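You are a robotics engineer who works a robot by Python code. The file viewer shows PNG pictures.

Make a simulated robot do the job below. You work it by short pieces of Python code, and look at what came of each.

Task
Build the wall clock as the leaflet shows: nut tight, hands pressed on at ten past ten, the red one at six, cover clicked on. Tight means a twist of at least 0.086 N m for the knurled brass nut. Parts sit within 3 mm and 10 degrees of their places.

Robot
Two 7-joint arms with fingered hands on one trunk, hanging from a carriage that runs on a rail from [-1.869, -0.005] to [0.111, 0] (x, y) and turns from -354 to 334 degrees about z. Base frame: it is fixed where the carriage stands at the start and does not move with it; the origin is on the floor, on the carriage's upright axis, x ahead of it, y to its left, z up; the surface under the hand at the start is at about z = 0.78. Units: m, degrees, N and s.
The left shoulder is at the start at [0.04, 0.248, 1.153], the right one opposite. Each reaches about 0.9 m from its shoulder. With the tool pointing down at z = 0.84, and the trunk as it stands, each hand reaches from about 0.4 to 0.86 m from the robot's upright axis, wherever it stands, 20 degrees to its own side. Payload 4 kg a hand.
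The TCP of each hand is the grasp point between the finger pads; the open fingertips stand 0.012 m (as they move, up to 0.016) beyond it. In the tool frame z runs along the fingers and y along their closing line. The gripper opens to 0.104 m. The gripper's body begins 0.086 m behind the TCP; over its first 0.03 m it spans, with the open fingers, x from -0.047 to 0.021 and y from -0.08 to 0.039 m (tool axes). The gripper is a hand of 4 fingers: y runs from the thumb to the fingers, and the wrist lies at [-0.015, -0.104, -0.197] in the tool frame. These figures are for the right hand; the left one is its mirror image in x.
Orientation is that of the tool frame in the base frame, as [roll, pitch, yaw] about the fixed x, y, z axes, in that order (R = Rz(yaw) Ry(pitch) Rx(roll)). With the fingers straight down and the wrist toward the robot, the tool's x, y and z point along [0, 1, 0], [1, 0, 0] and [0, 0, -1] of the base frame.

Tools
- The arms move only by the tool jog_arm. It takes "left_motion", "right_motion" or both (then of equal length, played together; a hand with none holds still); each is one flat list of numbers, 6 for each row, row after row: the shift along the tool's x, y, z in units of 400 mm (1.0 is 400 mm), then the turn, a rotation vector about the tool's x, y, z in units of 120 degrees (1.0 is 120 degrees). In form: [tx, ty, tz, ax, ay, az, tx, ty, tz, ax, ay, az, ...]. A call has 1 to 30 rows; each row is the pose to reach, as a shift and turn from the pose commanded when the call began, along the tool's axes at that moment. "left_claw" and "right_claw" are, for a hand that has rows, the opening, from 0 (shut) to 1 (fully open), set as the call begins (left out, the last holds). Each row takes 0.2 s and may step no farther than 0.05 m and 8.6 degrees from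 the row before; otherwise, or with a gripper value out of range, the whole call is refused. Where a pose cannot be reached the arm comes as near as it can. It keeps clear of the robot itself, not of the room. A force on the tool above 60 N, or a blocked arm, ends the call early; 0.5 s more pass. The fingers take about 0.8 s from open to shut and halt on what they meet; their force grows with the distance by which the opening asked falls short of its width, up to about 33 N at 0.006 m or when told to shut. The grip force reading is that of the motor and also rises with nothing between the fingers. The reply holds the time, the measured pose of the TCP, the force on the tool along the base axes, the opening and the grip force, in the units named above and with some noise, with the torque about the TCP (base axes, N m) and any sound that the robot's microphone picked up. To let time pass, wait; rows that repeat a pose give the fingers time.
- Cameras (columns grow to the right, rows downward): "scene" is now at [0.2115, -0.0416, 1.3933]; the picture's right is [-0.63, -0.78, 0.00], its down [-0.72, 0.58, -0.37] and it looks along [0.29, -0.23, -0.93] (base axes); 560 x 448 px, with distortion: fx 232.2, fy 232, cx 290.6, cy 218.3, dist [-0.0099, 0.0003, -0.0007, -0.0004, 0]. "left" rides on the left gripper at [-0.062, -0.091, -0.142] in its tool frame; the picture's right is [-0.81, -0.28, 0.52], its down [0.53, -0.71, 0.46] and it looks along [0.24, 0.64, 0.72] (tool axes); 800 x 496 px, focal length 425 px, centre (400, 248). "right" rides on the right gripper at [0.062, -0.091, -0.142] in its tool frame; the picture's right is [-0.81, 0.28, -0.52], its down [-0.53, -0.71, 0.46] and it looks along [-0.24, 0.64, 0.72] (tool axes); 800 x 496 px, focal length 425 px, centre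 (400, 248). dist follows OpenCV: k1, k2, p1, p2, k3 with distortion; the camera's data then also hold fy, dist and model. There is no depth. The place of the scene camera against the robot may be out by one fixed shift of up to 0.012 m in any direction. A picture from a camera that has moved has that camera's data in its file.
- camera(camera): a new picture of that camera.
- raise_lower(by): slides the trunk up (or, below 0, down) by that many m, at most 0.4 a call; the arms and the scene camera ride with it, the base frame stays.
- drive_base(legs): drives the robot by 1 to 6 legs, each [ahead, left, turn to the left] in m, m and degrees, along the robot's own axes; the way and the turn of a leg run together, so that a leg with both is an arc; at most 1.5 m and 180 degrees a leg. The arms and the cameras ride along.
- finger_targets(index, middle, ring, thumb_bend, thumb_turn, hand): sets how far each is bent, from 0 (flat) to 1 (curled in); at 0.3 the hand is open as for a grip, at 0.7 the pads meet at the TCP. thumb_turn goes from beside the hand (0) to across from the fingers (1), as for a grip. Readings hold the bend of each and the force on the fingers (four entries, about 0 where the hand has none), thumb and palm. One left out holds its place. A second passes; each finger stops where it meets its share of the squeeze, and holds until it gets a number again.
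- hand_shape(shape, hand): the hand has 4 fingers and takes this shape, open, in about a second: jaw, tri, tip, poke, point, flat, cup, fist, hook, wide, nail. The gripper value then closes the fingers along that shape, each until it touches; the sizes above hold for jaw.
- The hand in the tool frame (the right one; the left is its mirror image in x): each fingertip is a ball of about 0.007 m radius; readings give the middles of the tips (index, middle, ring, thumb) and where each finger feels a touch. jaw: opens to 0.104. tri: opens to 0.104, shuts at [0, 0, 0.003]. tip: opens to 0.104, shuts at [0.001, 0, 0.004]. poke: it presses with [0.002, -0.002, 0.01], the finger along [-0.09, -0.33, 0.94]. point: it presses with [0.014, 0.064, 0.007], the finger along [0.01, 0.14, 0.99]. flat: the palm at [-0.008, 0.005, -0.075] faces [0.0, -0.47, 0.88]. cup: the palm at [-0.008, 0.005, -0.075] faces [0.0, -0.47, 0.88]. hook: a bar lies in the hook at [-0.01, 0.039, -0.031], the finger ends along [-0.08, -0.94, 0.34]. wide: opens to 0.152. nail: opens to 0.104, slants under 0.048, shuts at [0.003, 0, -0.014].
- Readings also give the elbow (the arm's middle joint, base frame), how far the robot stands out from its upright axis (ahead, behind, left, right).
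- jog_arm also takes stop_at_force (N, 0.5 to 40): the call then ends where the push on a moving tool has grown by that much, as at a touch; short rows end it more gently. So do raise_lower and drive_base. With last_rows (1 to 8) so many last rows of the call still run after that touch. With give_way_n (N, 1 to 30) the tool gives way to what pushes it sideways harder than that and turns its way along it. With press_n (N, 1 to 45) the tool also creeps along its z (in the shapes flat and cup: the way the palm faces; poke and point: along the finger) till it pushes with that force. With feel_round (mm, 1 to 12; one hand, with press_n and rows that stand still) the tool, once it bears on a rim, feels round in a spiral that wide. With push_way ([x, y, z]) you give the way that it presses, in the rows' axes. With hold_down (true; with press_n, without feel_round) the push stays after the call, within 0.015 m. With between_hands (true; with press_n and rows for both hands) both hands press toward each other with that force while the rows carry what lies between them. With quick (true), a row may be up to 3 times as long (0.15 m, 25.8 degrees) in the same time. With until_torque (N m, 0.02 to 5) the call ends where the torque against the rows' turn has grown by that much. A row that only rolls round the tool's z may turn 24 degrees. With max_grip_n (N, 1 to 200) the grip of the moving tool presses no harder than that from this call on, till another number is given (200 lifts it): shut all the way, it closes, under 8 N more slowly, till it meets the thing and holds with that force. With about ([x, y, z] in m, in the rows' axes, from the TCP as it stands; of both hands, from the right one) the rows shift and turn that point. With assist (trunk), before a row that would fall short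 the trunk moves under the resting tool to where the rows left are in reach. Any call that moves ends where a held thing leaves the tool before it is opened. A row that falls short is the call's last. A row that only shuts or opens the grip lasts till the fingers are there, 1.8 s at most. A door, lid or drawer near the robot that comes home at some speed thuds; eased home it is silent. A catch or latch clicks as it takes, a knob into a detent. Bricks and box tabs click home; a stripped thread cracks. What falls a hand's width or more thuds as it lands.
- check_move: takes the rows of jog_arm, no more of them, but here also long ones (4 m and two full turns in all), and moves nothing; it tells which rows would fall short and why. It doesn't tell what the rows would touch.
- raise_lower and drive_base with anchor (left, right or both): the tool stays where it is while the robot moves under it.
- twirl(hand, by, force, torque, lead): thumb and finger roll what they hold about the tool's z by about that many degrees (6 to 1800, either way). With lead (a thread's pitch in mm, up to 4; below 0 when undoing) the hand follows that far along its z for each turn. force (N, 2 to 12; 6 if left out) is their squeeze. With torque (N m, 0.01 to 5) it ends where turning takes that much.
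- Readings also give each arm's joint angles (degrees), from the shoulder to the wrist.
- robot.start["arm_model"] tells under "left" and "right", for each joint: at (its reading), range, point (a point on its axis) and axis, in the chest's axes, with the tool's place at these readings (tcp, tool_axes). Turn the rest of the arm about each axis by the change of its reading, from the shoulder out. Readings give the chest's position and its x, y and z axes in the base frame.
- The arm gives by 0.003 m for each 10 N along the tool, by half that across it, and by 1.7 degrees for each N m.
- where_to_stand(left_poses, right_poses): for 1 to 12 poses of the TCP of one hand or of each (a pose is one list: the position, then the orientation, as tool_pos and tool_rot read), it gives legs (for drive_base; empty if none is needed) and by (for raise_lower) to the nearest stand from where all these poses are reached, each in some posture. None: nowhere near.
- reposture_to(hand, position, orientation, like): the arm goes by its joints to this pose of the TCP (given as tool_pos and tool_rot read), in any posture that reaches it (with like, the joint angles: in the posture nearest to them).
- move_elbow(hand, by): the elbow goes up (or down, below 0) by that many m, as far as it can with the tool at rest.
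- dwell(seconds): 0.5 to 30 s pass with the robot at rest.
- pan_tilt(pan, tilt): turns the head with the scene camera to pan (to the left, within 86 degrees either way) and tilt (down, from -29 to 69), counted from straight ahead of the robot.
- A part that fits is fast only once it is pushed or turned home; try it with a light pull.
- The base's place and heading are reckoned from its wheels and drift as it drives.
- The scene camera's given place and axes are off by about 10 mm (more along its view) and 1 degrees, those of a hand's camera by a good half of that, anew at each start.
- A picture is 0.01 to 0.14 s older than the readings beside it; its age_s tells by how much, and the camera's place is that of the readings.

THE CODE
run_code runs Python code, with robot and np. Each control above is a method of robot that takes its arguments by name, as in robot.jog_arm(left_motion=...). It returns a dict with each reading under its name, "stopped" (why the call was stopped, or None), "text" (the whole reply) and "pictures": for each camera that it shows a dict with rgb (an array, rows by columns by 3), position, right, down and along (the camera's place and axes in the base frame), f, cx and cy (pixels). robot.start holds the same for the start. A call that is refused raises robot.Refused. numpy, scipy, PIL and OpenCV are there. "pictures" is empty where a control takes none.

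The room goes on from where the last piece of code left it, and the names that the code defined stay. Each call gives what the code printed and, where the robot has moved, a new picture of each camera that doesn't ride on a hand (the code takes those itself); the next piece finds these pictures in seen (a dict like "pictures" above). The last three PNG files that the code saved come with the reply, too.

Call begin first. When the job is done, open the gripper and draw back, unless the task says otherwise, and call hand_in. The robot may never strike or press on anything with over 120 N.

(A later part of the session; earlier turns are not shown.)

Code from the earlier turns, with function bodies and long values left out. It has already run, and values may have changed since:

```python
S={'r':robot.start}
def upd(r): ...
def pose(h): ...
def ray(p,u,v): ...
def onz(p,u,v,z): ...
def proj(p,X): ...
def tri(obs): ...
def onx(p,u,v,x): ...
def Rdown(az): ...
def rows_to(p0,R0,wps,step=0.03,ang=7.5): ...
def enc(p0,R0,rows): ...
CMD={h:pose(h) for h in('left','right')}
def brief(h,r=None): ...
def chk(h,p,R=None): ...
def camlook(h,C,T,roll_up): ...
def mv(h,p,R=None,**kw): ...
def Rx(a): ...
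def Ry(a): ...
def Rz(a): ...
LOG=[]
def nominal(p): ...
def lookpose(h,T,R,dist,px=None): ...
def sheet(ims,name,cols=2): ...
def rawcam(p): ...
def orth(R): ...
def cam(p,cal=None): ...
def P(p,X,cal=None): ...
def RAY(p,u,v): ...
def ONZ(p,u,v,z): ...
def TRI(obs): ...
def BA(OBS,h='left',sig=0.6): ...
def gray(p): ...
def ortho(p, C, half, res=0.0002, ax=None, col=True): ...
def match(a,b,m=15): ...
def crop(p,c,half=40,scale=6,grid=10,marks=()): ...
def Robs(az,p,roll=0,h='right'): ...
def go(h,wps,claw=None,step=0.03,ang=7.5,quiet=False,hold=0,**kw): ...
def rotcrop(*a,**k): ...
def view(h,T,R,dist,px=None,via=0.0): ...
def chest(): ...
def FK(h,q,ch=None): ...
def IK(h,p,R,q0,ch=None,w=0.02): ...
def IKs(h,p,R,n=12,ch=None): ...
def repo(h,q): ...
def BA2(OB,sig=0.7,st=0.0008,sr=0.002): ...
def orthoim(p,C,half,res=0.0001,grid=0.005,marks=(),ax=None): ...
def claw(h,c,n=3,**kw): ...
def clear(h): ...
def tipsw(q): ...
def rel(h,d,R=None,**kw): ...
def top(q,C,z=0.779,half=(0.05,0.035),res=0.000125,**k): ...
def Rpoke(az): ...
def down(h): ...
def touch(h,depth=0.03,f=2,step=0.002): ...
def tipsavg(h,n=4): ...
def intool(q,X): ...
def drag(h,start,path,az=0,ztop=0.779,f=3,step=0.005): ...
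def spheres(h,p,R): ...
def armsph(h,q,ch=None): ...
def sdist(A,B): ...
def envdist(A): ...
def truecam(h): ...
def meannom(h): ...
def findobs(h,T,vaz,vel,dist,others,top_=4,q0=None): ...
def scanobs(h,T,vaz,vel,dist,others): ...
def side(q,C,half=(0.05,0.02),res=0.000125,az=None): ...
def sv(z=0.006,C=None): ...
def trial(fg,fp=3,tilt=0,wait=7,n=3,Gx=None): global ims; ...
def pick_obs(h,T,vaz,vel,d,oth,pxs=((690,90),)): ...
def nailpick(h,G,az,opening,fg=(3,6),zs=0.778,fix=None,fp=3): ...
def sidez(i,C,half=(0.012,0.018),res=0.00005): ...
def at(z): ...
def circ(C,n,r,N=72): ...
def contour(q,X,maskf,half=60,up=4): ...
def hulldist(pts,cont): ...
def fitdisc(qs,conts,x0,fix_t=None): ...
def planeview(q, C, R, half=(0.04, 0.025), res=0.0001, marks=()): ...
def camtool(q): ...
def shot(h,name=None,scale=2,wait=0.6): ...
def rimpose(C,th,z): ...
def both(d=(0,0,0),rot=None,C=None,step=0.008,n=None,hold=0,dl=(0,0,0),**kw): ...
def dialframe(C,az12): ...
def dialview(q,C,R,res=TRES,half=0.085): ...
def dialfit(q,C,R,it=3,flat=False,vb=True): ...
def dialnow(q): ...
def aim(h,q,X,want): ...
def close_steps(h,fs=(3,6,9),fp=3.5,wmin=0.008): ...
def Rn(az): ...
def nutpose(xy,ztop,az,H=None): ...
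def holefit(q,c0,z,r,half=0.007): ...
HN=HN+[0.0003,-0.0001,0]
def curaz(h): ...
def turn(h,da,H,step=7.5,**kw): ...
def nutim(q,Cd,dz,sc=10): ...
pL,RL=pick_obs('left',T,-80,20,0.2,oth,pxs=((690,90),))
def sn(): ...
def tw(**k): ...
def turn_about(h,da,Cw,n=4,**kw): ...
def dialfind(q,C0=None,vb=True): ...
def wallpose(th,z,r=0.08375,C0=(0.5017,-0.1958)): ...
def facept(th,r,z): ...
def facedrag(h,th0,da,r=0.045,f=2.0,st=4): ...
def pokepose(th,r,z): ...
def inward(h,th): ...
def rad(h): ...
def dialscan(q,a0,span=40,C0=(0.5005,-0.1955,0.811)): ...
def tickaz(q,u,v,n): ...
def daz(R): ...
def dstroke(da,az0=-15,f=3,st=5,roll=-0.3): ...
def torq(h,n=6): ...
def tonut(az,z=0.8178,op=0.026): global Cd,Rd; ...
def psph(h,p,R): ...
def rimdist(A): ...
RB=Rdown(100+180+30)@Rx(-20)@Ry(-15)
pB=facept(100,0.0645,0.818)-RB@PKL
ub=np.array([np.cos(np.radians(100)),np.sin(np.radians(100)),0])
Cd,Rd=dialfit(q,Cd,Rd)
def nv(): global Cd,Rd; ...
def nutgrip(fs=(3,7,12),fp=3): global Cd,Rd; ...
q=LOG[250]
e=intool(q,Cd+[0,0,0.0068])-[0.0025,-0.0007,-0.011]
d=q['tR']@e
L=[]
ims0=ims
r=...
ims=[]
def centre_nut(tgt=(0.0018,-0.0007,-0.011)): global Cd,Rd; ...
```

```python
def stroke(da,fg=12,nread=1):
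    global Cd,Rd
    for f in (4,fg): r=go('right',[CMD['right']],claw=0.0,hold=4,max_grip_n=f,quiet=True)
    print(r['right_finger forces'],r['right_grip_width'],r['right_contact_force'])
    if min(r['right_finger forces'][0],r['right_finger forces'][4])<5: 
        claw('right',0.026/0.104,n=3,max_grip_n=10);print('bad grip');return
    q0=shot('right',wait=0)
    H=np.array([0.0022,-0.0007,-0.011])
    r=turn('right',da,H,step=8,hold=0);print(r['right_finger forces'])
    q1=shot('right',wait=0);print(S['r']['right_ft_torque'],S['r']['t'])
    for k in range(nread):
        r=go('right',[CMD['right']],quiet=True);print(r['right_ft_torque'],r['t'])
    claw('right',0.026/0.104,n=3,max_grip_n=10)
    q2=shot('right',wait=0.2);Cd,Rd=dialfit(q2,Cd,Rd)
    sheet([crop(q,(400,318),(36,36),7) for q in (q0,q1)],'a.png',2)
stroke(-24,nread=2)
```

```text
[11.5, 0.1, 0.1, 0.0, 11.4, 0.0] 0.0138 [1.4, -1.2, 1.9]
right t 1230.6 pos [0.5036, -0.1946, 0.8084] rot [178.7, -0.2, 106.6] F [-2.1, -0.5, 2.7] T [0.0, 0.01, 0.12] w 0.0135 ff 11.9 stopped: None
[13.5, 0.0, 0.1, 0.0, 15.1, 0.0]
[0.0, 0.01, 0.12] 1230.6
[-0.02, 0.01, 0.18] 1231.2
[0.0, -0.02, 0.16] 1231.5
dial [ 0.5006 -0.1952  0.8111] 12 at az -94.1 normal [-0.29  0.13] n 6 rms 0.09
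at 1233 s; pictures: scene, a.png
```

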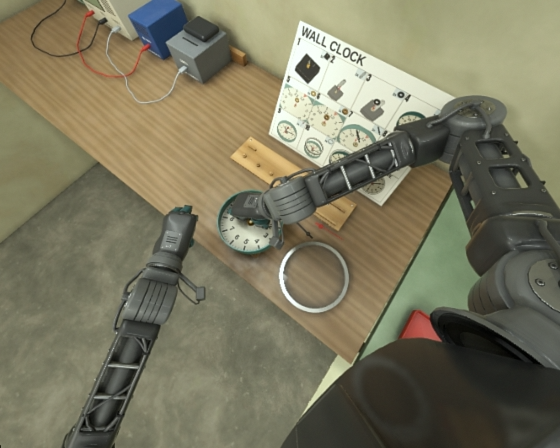

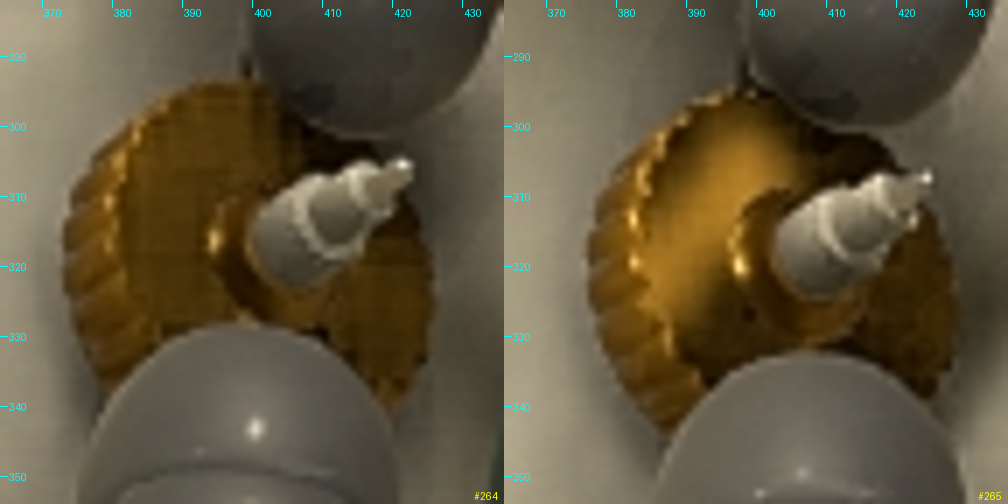

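```python
rel('right',[0,0,0.034],step=0.01,quiet=True)
upd(robot.hand_shape(shape='tip',hand='right'))
claw('right',0.056/0.104,n=4,max_grip_n=10)
tp=np.array(S['r']['right_fingertips']);MID=(tp[0]+tp[3])/2
CMD['right']=pose('right')
def dstroke(da,az0=-15,f=3,st=5,roll=-0.3):
    R=Rdown(az0)@Rx(roll);a0=curaz('right')
    if abs(az0-a0)>2: turn('right',az0-a0,MID,quiet=True)
    mv('right',np.r_[0.5020,-0.1962,0.8105+0.007+0.008]-R@MID,R,step=0.005,quiet=True)
    touch('right',0.009,f=2.2,step=0.0015)
    r=go('right',[CMD['right']],hold=2,press_n=f,push_way=down('right'));print(pose('right')[1].T@r['right_ft_torque'])
    r=turn('right',da,MID,step=st,press_n=f,push_way=down('right'),hold=1);print(pose('right')[1].T@r['right_ft_torque'])
    rel('right',[0,0,0.008],step=0.003,quiet=True)
    qr=shot('right','a.png',wait=0.3);return dialfind(qr)
Cd,Rd=dstroke(15,az0=10,roll=-0.2)
```

```text
right t 1241.3 pos [0.5043, -0.1963, 0.8233] rot [179.6, -0.4, 100.0] F [-0.4, -1.3, 7.6] T [0.05, 0.03, 0.03] w 0.0557 ff 0.0 stopped: False
right t 1242.2 pos [0.5026, -0.1967, 0.8239] rot [179.7, -0.3, 99.9] F [0.5, 0.0, 4.1] T [0.05, 0.03, -0.04] w 0.0557 ff 0.0 stopped: None
[0.0207 0.0542 0.0404]
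right t 1243.4 pos [0.5029, -0.1964, 0.8242] rot [179.7, -0.3, 114.8] F [-0.8, -1.8, 5.0] T [0.03, 0.0, -0.03] w 0.0557 ff 0.0 stopped: None
[-0.0127  0.0271  0.0301]
[(54, 268), (46, 266), (34, -90), (32, 86), (29, 238)]
dial [ 0.5022 -0.1975  0.8105] 12 at az -93.1 normal [-0.37  0.39] n 6 rms 0.07
at 1245 s; pictures: scene, a.png
```

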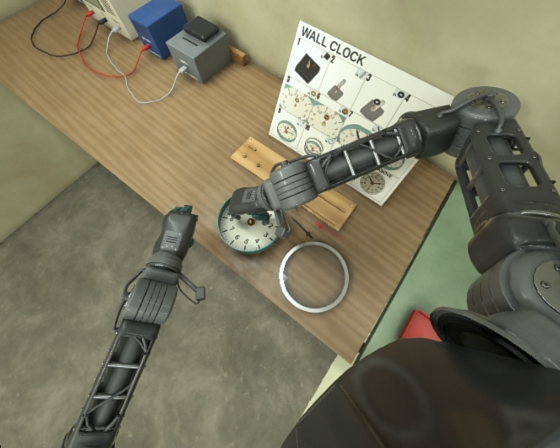

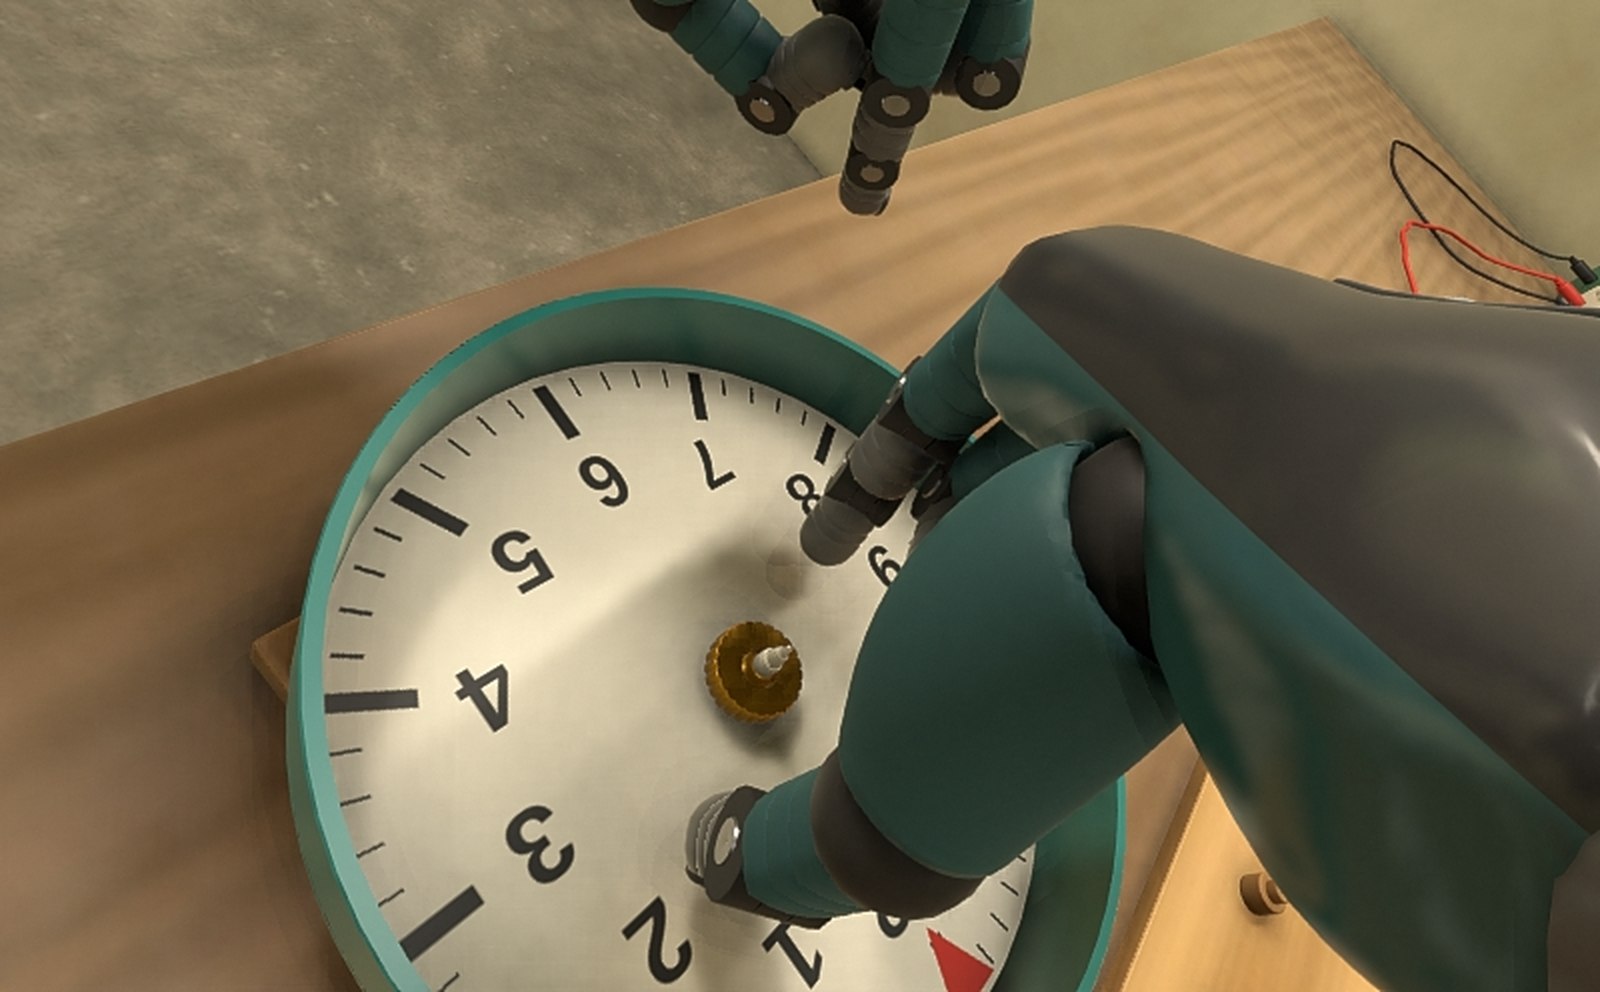

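```python
rel('right',[0,0,0.010],step=0.006,quiet=True)
turn('right',32-curaz('right'),MID,quiet=True)
upd(robot.hand_shape(shape='nail',hand='right'))
claw('right',0.026/0.104,n=4,max_grip_n=10)
CMD['right']=pose('right')
mv('right',*nutpose([0.5018,-0.1960],0.822,32),step=0.008,quiet=True)
centre_nut((0.002,-0.0007,-0.011))
stroke(-17,nread=6)
```

```text
dial [ 0.5024 -0.1967  0.8109] 12 at az -93.2 normal [-0.25  0.44] n 6 rms 0.05
corr [ 0.9065  0.8767 -6.0426]
dial [ 0.5023 -0.1952  0.8118] 12 at az -93.2 normal [-0.23  0.37] n 6 rms 0.04
corr [-0.1278 -0.1086 -0.1912]
[5.1, 0.1, 0.0, 0.0, 5.8, 0.1] 0.0159 [-0.3, -0.3, 1.6]
right t 1257.2 pos [0.5054, -0.1986, 0.8077] rot [178.0, 0.0, 105.1] F [0.9, -2.0, 3.4] T [0.05, 0.01, 0.07] w 0.0159 ff 10.4 stopped: None
[7.5, 0.1, 0.0, 0.0, 7.6, 0.1]
[0.05, 0.01, 0.07] 1257.2
[0.02, 0.01, 0.0] 1257.7
[0.05, -0.01, -0.02] 1258.0
[0.06, -0.02, 0.01] 1258.3
[-0.01, 0.01, 0.02] 1258.6
[0.04, 0.0, 0.02] 1258.9
[0.0, -0.01, 0.02] 1259.2
dial [ 0.5024 -0.1947  0.8114] 12 at az -94.6 normal [-0.34  0.3 ] n 6 rms 0.06
at 1262 s; pictures: scene, a.png
```

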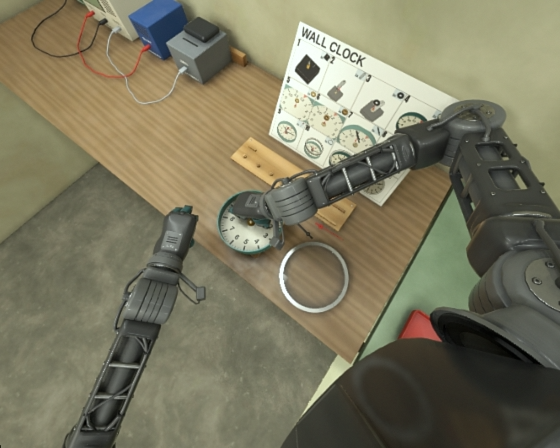

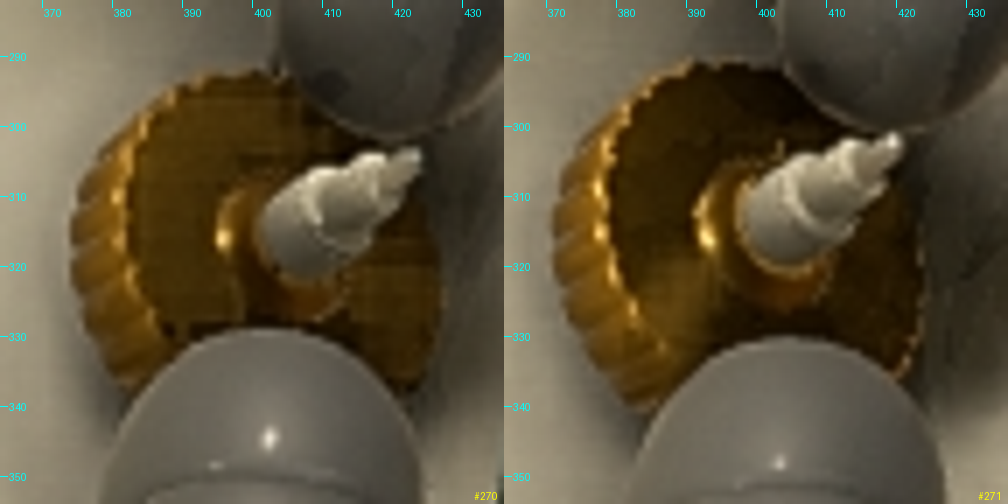

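```python
turn('right',28-curaz('right'),HN,quiet=True)
centre_nut((0.0022,-0.0007,-0.0103))
for f in (4,12,13): r=go('right',[CMD['right']],claw=0.0,hold=5,max_grip_n=f,quiet=True);print(r['right_finger forces'],r['right_grip_width'],r['right_contact_force'],r['right_tool_pos'])
Ls=[shot('left',wait=0)]
H=np.array([0.0022,-0.0007,-0.011])
for k in range(4):
    r=turn('right',-6,H,step=6,hold=0,quiet=True);t=[r['right_ft_torque'][2]]
    Ls.append(shot('left',wait=0))
    for j in range(2): r=go('right',[CMD['right']],quiet=True);t.append(r['right_ft_torque'][2])
    print(t,r['right_finger forces'],r['right_grip_width'],r['right_contact_force'])
    if np.mean(t)>0.13:break
claw('right',0.026/0.104,n=3,max_grip_n=10)
Ls.append(shot('left',wait=0))
q2=shot('right',wait=0.2);Cd,Rd=dialfit(q2,Cd,Rd)
def fixside(q,q0,C=[0.5015,-0.195,0.818],half=(0.014,0.008),res=0.00003):
    qq=dict(q0);qq['rgb']=q['rgb'];qq['i']=q['i'];return side(qq,np.array(C),half,res)
sheet([fixside(q,Ls[0],C=[0.5015,-0.195,0.815],half=(0.014,0.004)) for q in Ls],'a.png',1)
```

```text
dial [ 0.5029 -0.1954  0.8098] 12 at az -94.8 normal [-0.24  0.36] n 6 rms 0.05
corr [-0.4677  0.4586  0.7765]
dial [ 0.5013 -0.1952  0.8106] 12 at az -94.7 normal [-0.22  0.38] n 6 rms 0.04
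corr [ 0.3247 -0.284   0.8483]
[4.8, 0.0, 0.1, 0.1, 5.5, 0.1] 0.0148 [-0.1, -0.5, 2.3] [0.5051, -0.1974, 0.8083]
[5.2, 0.0, 0.1, 0.0, 6.1, 0.1] 0.0148 [-0.8, -1.0, 3.2] [0.5051, -0.1975, 0.8084]
[5.2, 0.0, 0.0, 0.0, 6.1, 0.0] 0.0148 [0.4, -0.3, 2.4] [0.5051, -0.1975, 0.8084]
[0.05, 0.07, 0.06] [12.3, 0.0, 0.0, 0.0, 13.2, 0.1] 0.0143 [0.4, 0.3, 1.9]
[0.06, 0.08, 0.07] [12.4, 0.0, 0.0, 0.0, 13.5, 0.0] 0.0144 [0.4, -0.8, 2.4]
[0.13, 0.1, 0.15] [13.2, 0.1, 0.0, 0.1, 15.9, 0.0] 0.0143 [-1.6, -1.3, 6.0]
[0.17, 0.15, 0.17] [12.9, 0.0, 0.0, 0.1, 13.9, 0.0] 0.0139 [-1.2, -2.3, 5.6]
dial [ 0.5015 -0.1959  0.8118] 12 at az -99.9 normal [-0.3   0.25] n 6 rms 0.06
at 1278 s; pictures: scene, a.png
```

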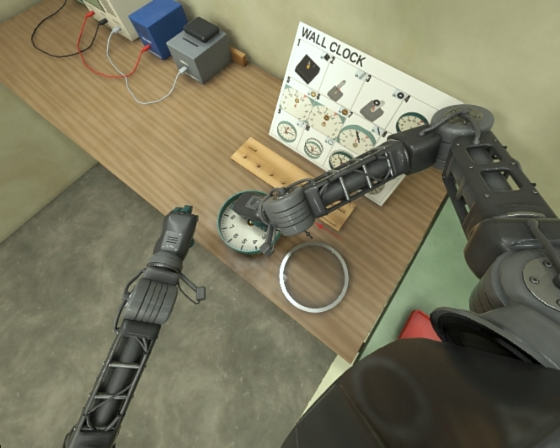

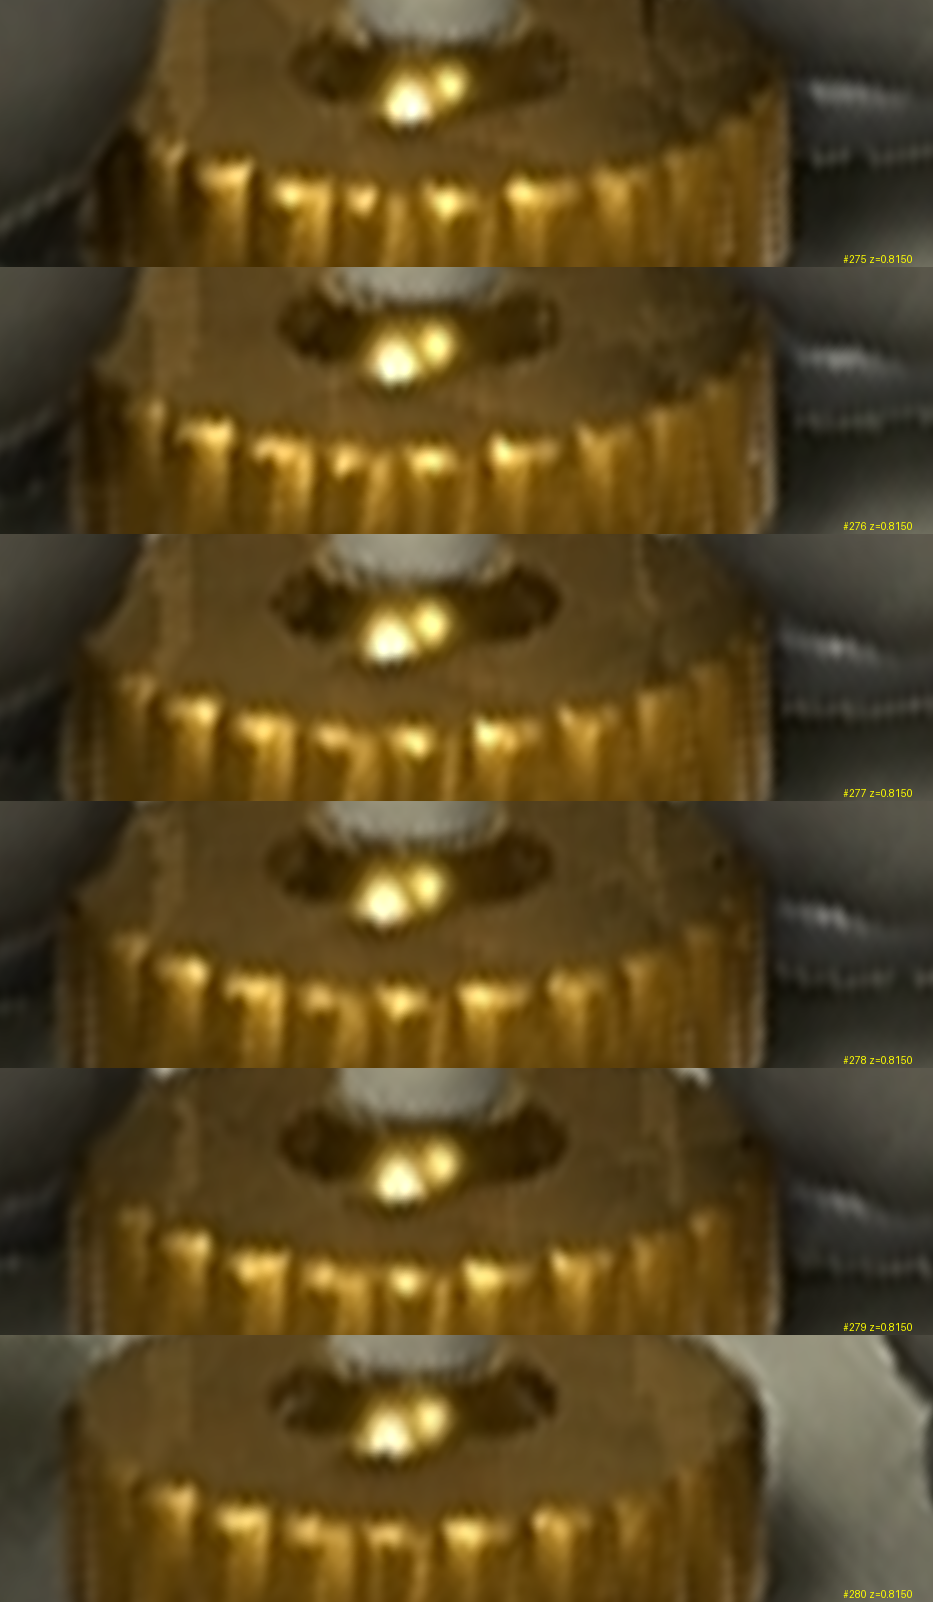

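```python
rel('right',[0,0,0.004],quiet=True)
AR=np.concatenate([spheres('right',*CMD['right']),armsph('right',S['r']['right_joint angles'])])
for vaz in (-90,-80):
  for d in (0.15,0.18,0.21):
    pp=pick_obs('left',[0.5015,-0.17,0.80],vaz,0,d,[AR],pxs=((690,90),(690,200),(600,60)))
# dial angle in the left pictures from the numerals
for q in Ls:
    print(q['i'],end=' ')
V=[np.float32(fixside(q,Ls[0],C=[0.5015,-0.195,0.826],half=(0.012,0.006),res=0.00005)) for q in Ls]
sheet([fixside(q,Ls[0],C=[0.5015,-0.195,0.827],half=(0.02,0.005),res=0.00004) for q in Ls],'a.png',1)
```

```text
env 0.035 oth 0.032 [ 0.436 -0.148  0.908] [-23. -47. 144.] cam [ 0.501 -0.02   0.8  ] [ 10.  35. -52. 111. -29.  42. -65.] 0.0
env 0.048 oth 0.047 [ 0.609 -0.118  0.866] [112. -33.  29.] cam [0.501 0.01  0.8  ] [ 17.  38. -48. 106.   4.  17.   1.] 0.0
env 0.072 oth 0.071 [ 0.572 -0.088  0.905] [ 92. -54.  43.] cam [0.501 0.04  0.8  ] [ 14.  45. -47. 113.   8.  27. -25.] 0.0
env 0.034 oth 0.034 [ 0.607 -0.129  0.86 ] [113. -30.  38.] cam [ 0.475 -0.022  0.8  ] [ 11.  32. -45. 109.  42.   9. -43.] 0.0
env 0.050 oth 0.053 [ 0.596 -0.101  0.869] [110. -35.  39.] cam [0.47  0.007 0.8  ] [  9.  38. -44. 113.  41.  12. -44.] 0.0
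env 0.072 oth 0.076 [ 0.562 -0.076  0.901] [ 95. -51.  50.] cam [0.465 0.037 0.8  ] [  7.  45. -46. 119.  34.  21. -55.] 0.0
275 276 277 278 279 280
at 1279 s; pictures: scene, a.png
```

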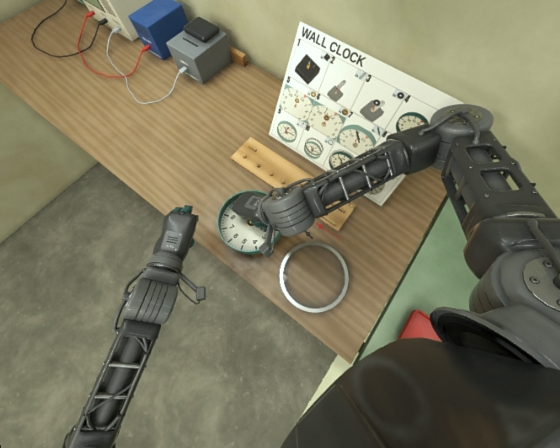

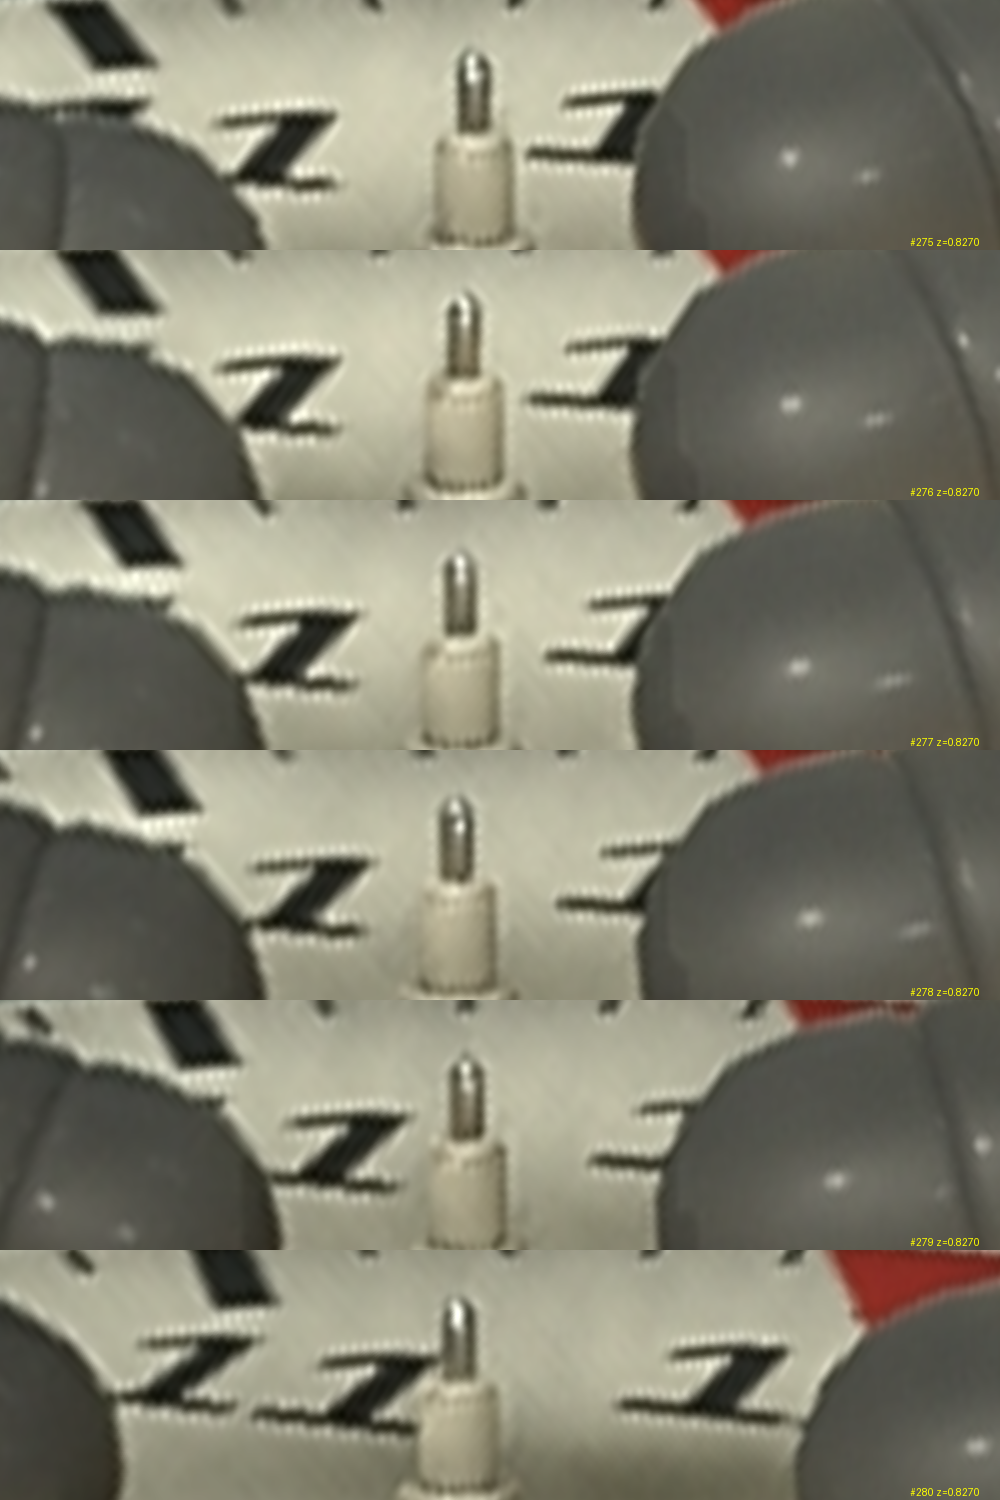

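```python
pU,RU=pick_obs('left',[0.5015,-0.17,0.80],-90,0,0.18,[AR],pxs=((690,90),(690,200),(600,60)))
p0,R0=CMD['left']
go('left',[(p0+[0.01,0.02,0.025],R0),(pU+[0.01,0.02,0.01],RU),(pU,RU)],step=0.015)
qU=shot('left','a.png')
side(qU,np.array([0.5015,-0.167,0.799]),(0.06,0.018),0.00008,az=-90).save('b.png')
```

```text
env 0.048 oth 0.047 [ 0.609 -0.118  0.866] [112. -33.  29.] cam [0.501 0.01  0.8  ] [ 17.  38. -48. 106.   4.  17.   1.] 0.0
left t 1281.2 pos [0.6102, -0.1194, 0.862] rot [111.5, -32.8, 28.5] F [0.0, -0.7, -0.6] T [0.04, -0.01, -0.01] w 0.0003 ff 0.1 stopped: None
at 1282 s; pictures: scene, a.png, b.png
```

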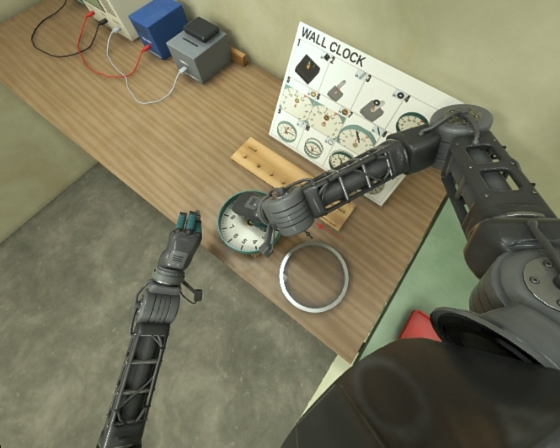

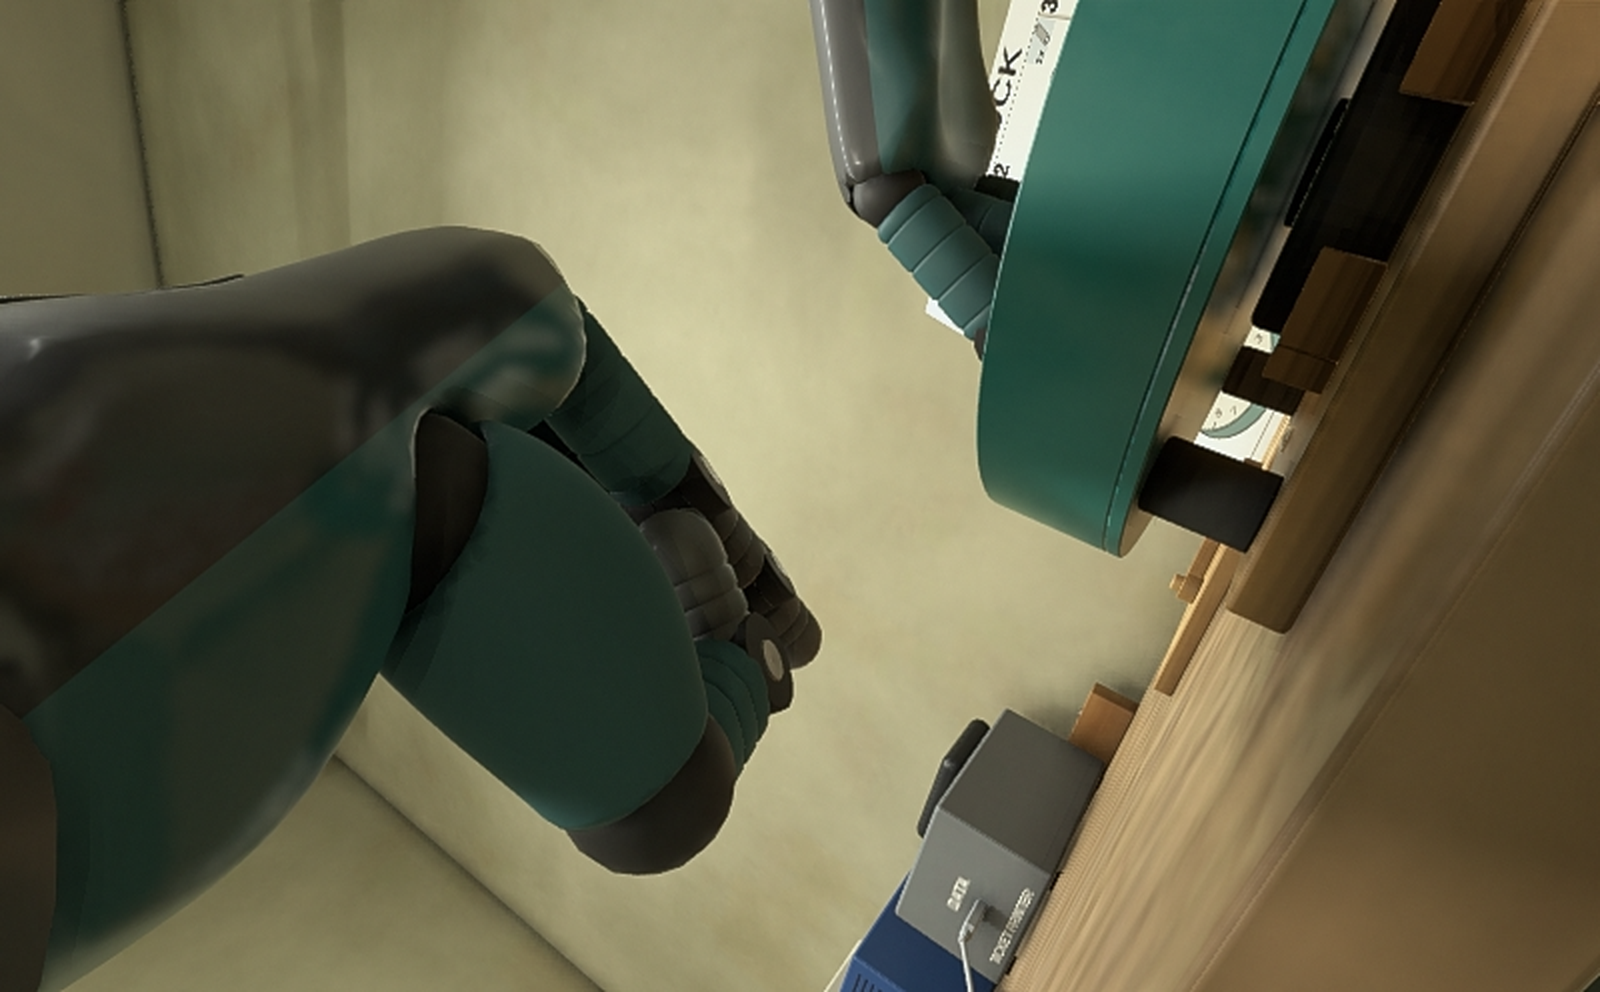

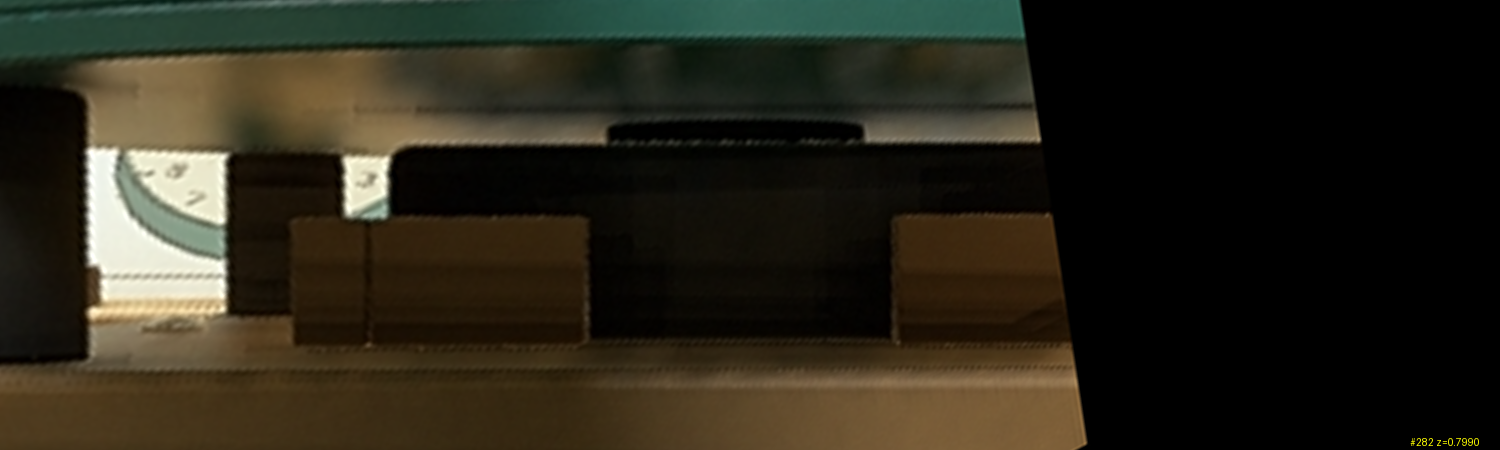

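```python
p0,R0=CMD['left']
go('left',[(p0+[0.01,0.02,0.01],R0),(pL+[0.01,0.02,0.025],RL),(pL,RL)],step=0.015,quiet=True)
turn('right',-5-curaz('right'),HN,quiet=True)
centre_nut((0.0022,-0.0007,-0.0105))
def grip_nut(fg=14):
    r=go('right',[CMD['right']],claw=0.0,hold=4,max_grip_n=4,quiet=True)
    r=go('right',[CMD['right']],claw=0.0,hold=4,max_grip_n=fg,quiet=True)
    print(r['right_finger forces'],r['right_grip_width'],r['right_contact_force'],r['right_tool_pos'])
def steps(n,da,nr=2,tmax=0.25):
    global Cd,Rd
    Ls=[shot('left',wait=0)];Rs=[shot('right',wait=0)]
    for k in range(n):
        r=turn('right',da,H,step=8,hold=0,quiet=True);t=[r['right_ft_torque'][2]]
        for j in range(nr): r=go('right',[CMD['right']],quiet=True);t.append(r['right_ft_torque'][2])
        Ls.append(shot('left',wait=0));Rs.append(shot('right',wait=0))
        print(r['t'],t,r['right_finger forces'][0],r['right_finger forces'][4],r['right_grip_width'],r['right_contact_force'])
        if abs(np.mean(t))>tmax or r['right_grip_width']<0.012:break
    claw('right',0.026/0.104,n=3,max_grip_n=10)
    Ls.append(shot('left',wait=0));Rs.append(shot('right',wait=0.2))
    for q in Rs: Cd,Rd=dialfit(q,Cd,Rd)
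    sheet([fixside(q,Ls[0],C=[0.5015,-0.195,0.815],half=(0.014,0.0035)) for q in Ls],'a.png',1)
    return Ls,Rs
grip_nut(16)
Ls,Rs=steps(6,6)
```

```text
dial [ 0.501  -0.1955  0.8099] 12 at az -99.8 normal [-0.3   0.23] n 6 rms 0.06
corr [-0.9163  0.0204 -4.9137]
dial [ 0.5021 -0.1949  0.8107] 12 at az -99.9 normal [-0.27  0.15] n 6 rms 0.06
corr [ 0.0871 -0.2024  0.6097]
[5.8, 0.0, 0.0, 0.1, 6.2, 0.0] 0.0147 [-0.9, -0.1, 2.4] [0.5023, -0.1978, 0.8075]
1292.8 [-0.05, -0.03, -0.12] 13.2 13.8 0.0144 [-0.8, -2.9, 2.8]
1294.0 [-0.14, -0.13, -0.09] 16.3 15.1 0.0145 [1.9, -1.3, 1.6]
1295.4 [-0.09, -0.13, -0.15] 16.3 15.4 0.0144 [3.0, -3.4, 2.2]
1296.9 [0.03, 0.03, 0.01] 17.6 15.9 0.014 [2.4, 1.4, 2.1]
1298.1 [-0.05, -0.04, -0.05] 16.6 13.2 0.014 [3.2, 0.7, 2.1]
1299.3 [-0.14, -0.1, -0.09] 15.4 13.1 0.0139 [1.7, -0.2, 2.8]
dial [ 0.5023 -0.1947  0.8109] 12 at az -99.0 normal [-0.23  0.15] n 6 rms 0.06
dial [ 0.5014 -0.1948  0.8107] 12 at az -97.8 normal [-0.27  0.21] n 6 rms 0.06
dial [ 0.5016 -0.1963  0.8096] 12 at az -95.1 normal [-0.27  0.23] n 6 rms 0.06
dial [ 0.5021 -0.1976  0.8099] 12 at az -93.4 normal [-0.31  0.07] n 6 rms 0.08
dial [ 0.5025 -0.1962  0.8113] 12 at az -94.6 normal [-0.2   0.11] n 6 rms 0.08
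dial [ 0.501  -0.1956  0.8108] 12 at az -94.0 normal [-0.36  0.31] n 6 rms 0.07
dial [ 0.5029 -0.1972  0.8104] 12 at az -91.8 normal [-0.37  0.37] n 6 rms 0.06
dial [ 0.502  -0.1958  0.8097] 12 at az -91.6 normal [-0.25  0.22] n 6 rms 0.04
at 1301 s; pictures: scene, a.png
```

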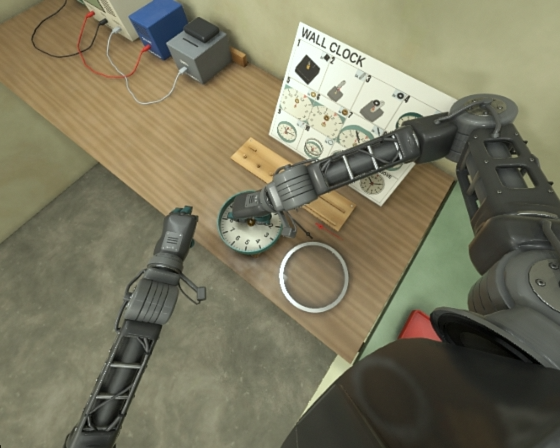

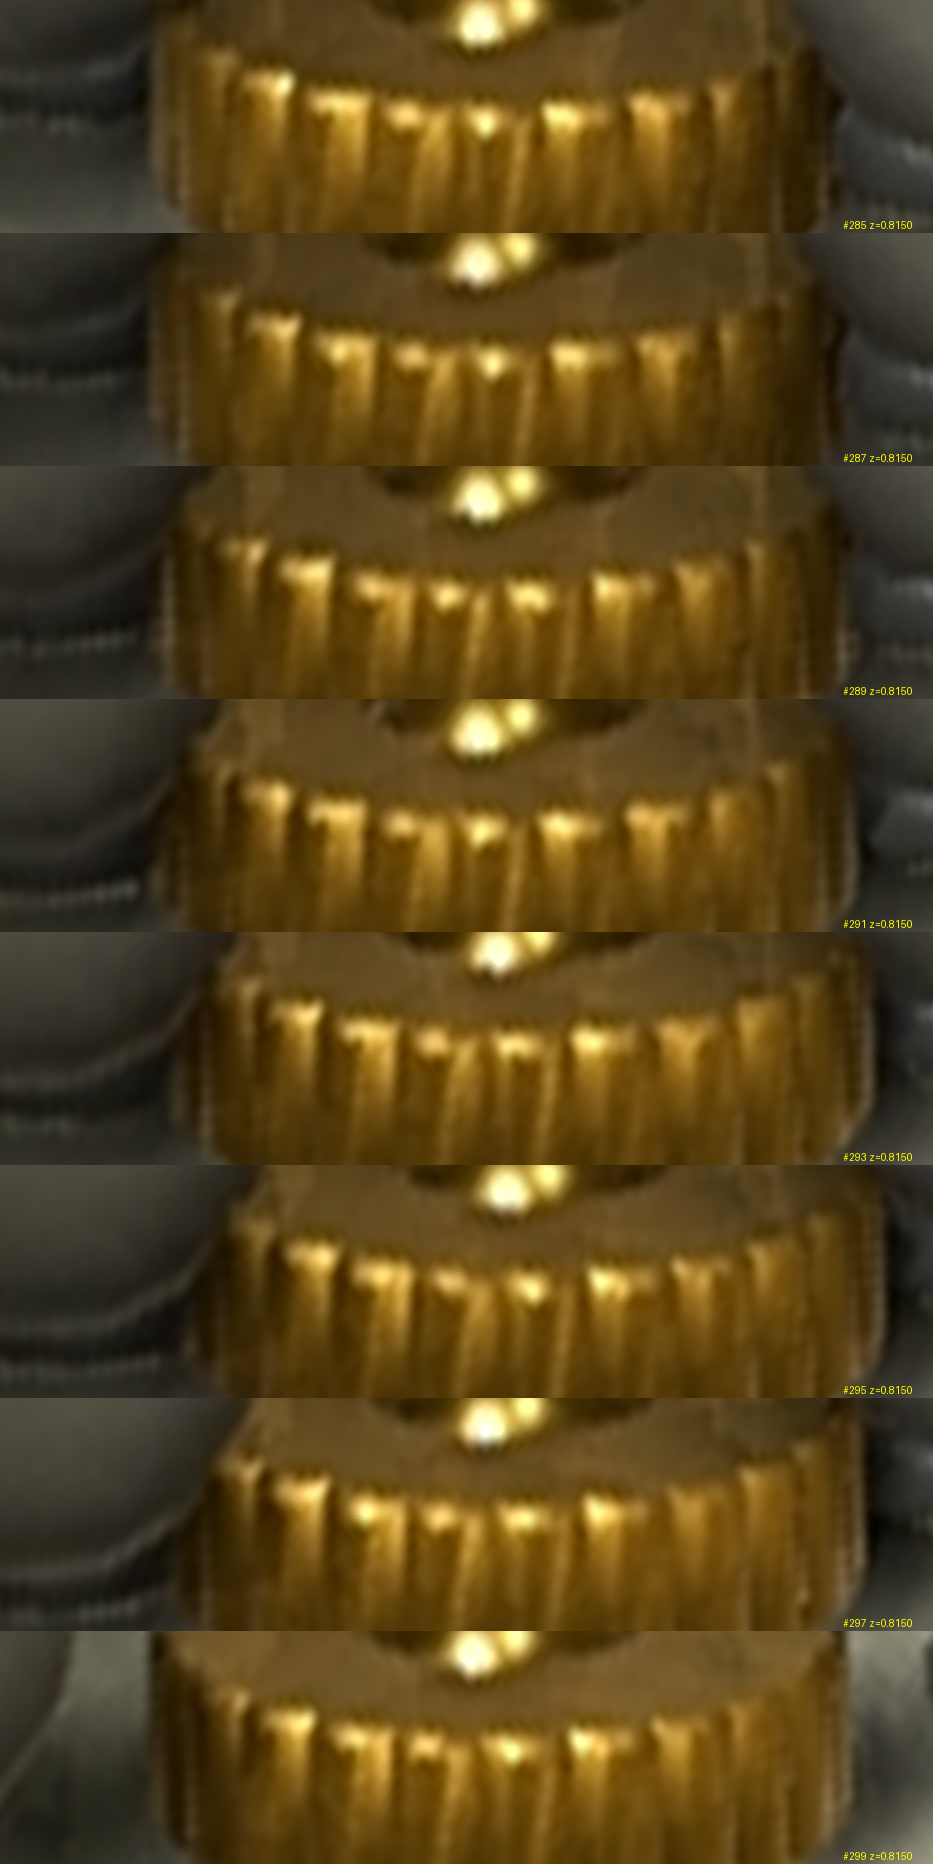

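```python
turn('right',0-curaz('right'),HN,quiet=True)
centre_nut((0.0022,-0.0007,-0.0108))
grip_nut(14)
Ls=[shot('left',wait=0)]
r=turn('right',6,H,step=8,quiet=True)
for k in range(12):
    t=[]
    r=turn('right',2.5,H,step=8,hold=2,quiet=True);t.append(r['right_ft_torque'][2])
    r=go('right',[CMD['right']],quiet=True);t.append(r['right_ft_torque'][2])
    q=shot('right',wait=0);Ls.append(shot('left',wait=0));print(r['t'],t,r['right_grip_width'],end=' ');Cd,Rd=dialfit(q,Cd,Rd)
    if daz(Rd)>-84.5 or r['right_grip_width']<0.012:break
claw('right',0.026/0.104,n=3,max_grip_n=10)
q=shot('right',wait=0.2);Cd,Rd=dialfit(q,Cd,Rd);Ls.append(shot('left',wait=0))
sheet([fixside(q,Ls[0],C=[0.5015,-0.195,0.815],half=(0.012,0.003)) for q in Ls],'a.png',2)
```

```text
dial [ 0.5007 -0.1961  0.8106] 12 at az -91.5 normal [-0.19  0.25] n 6 rms 0.06
corr [ 0.0597 -0.2464 -1.0938]
dial [ 0.5024 -0.1957  0.8103] 12 at az -91.4 normal [-0.25  0.16] n 6 rms 0.06
corr [ 0.1695 -0.2068 -0.0478]
[12.2, 0.0, 0.0, 0.0, 11.9, 0.0] 0.0147 [0.2, -0.9, 2.6] [0.5032, -0.1982, 0.8074]
1309.2 [-0.07, -0.07] 0.0143 dial [ 0.5023 -0.1954  0.8113] 12 at az -89.5 normal [-0.29  0.15] n 6 rms 0.06
1310.2 [-0.06, -0.07] 0.0142 dial [ 0.5026 -0.1951  0.8097] 12 at az -88.3 normal [-0.34  0.16] n 6 rms 0.06
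1311.3 [-0.09, -0.09] 0.0143 dial [ 0.5024 -0.1958  0.8106] 12 at az -86.9 normal [-0.3   0.01] n 6 rms 0.06
1312.3 [-0.13, -0.08] 0.0143 dial [ 0.501  -0.1957  0.8104] 12 at az -85.4 normal [-0.21  0.15] n 6 rms 0.06
1313.4 [-0.1, -0.06] 0.0143 dial [ 0.5019 -0.196   0.8106] 12 at az -84.0 normal [-0.32  0.13] n 6 rms 0.06
dial [ 0.5018 -0.1965  0.81  ] 12 at az -83.9 normal [-0.16  0.2 ] n 6 rms 0.06
at 1316 s; pictures: scene, a.png
```

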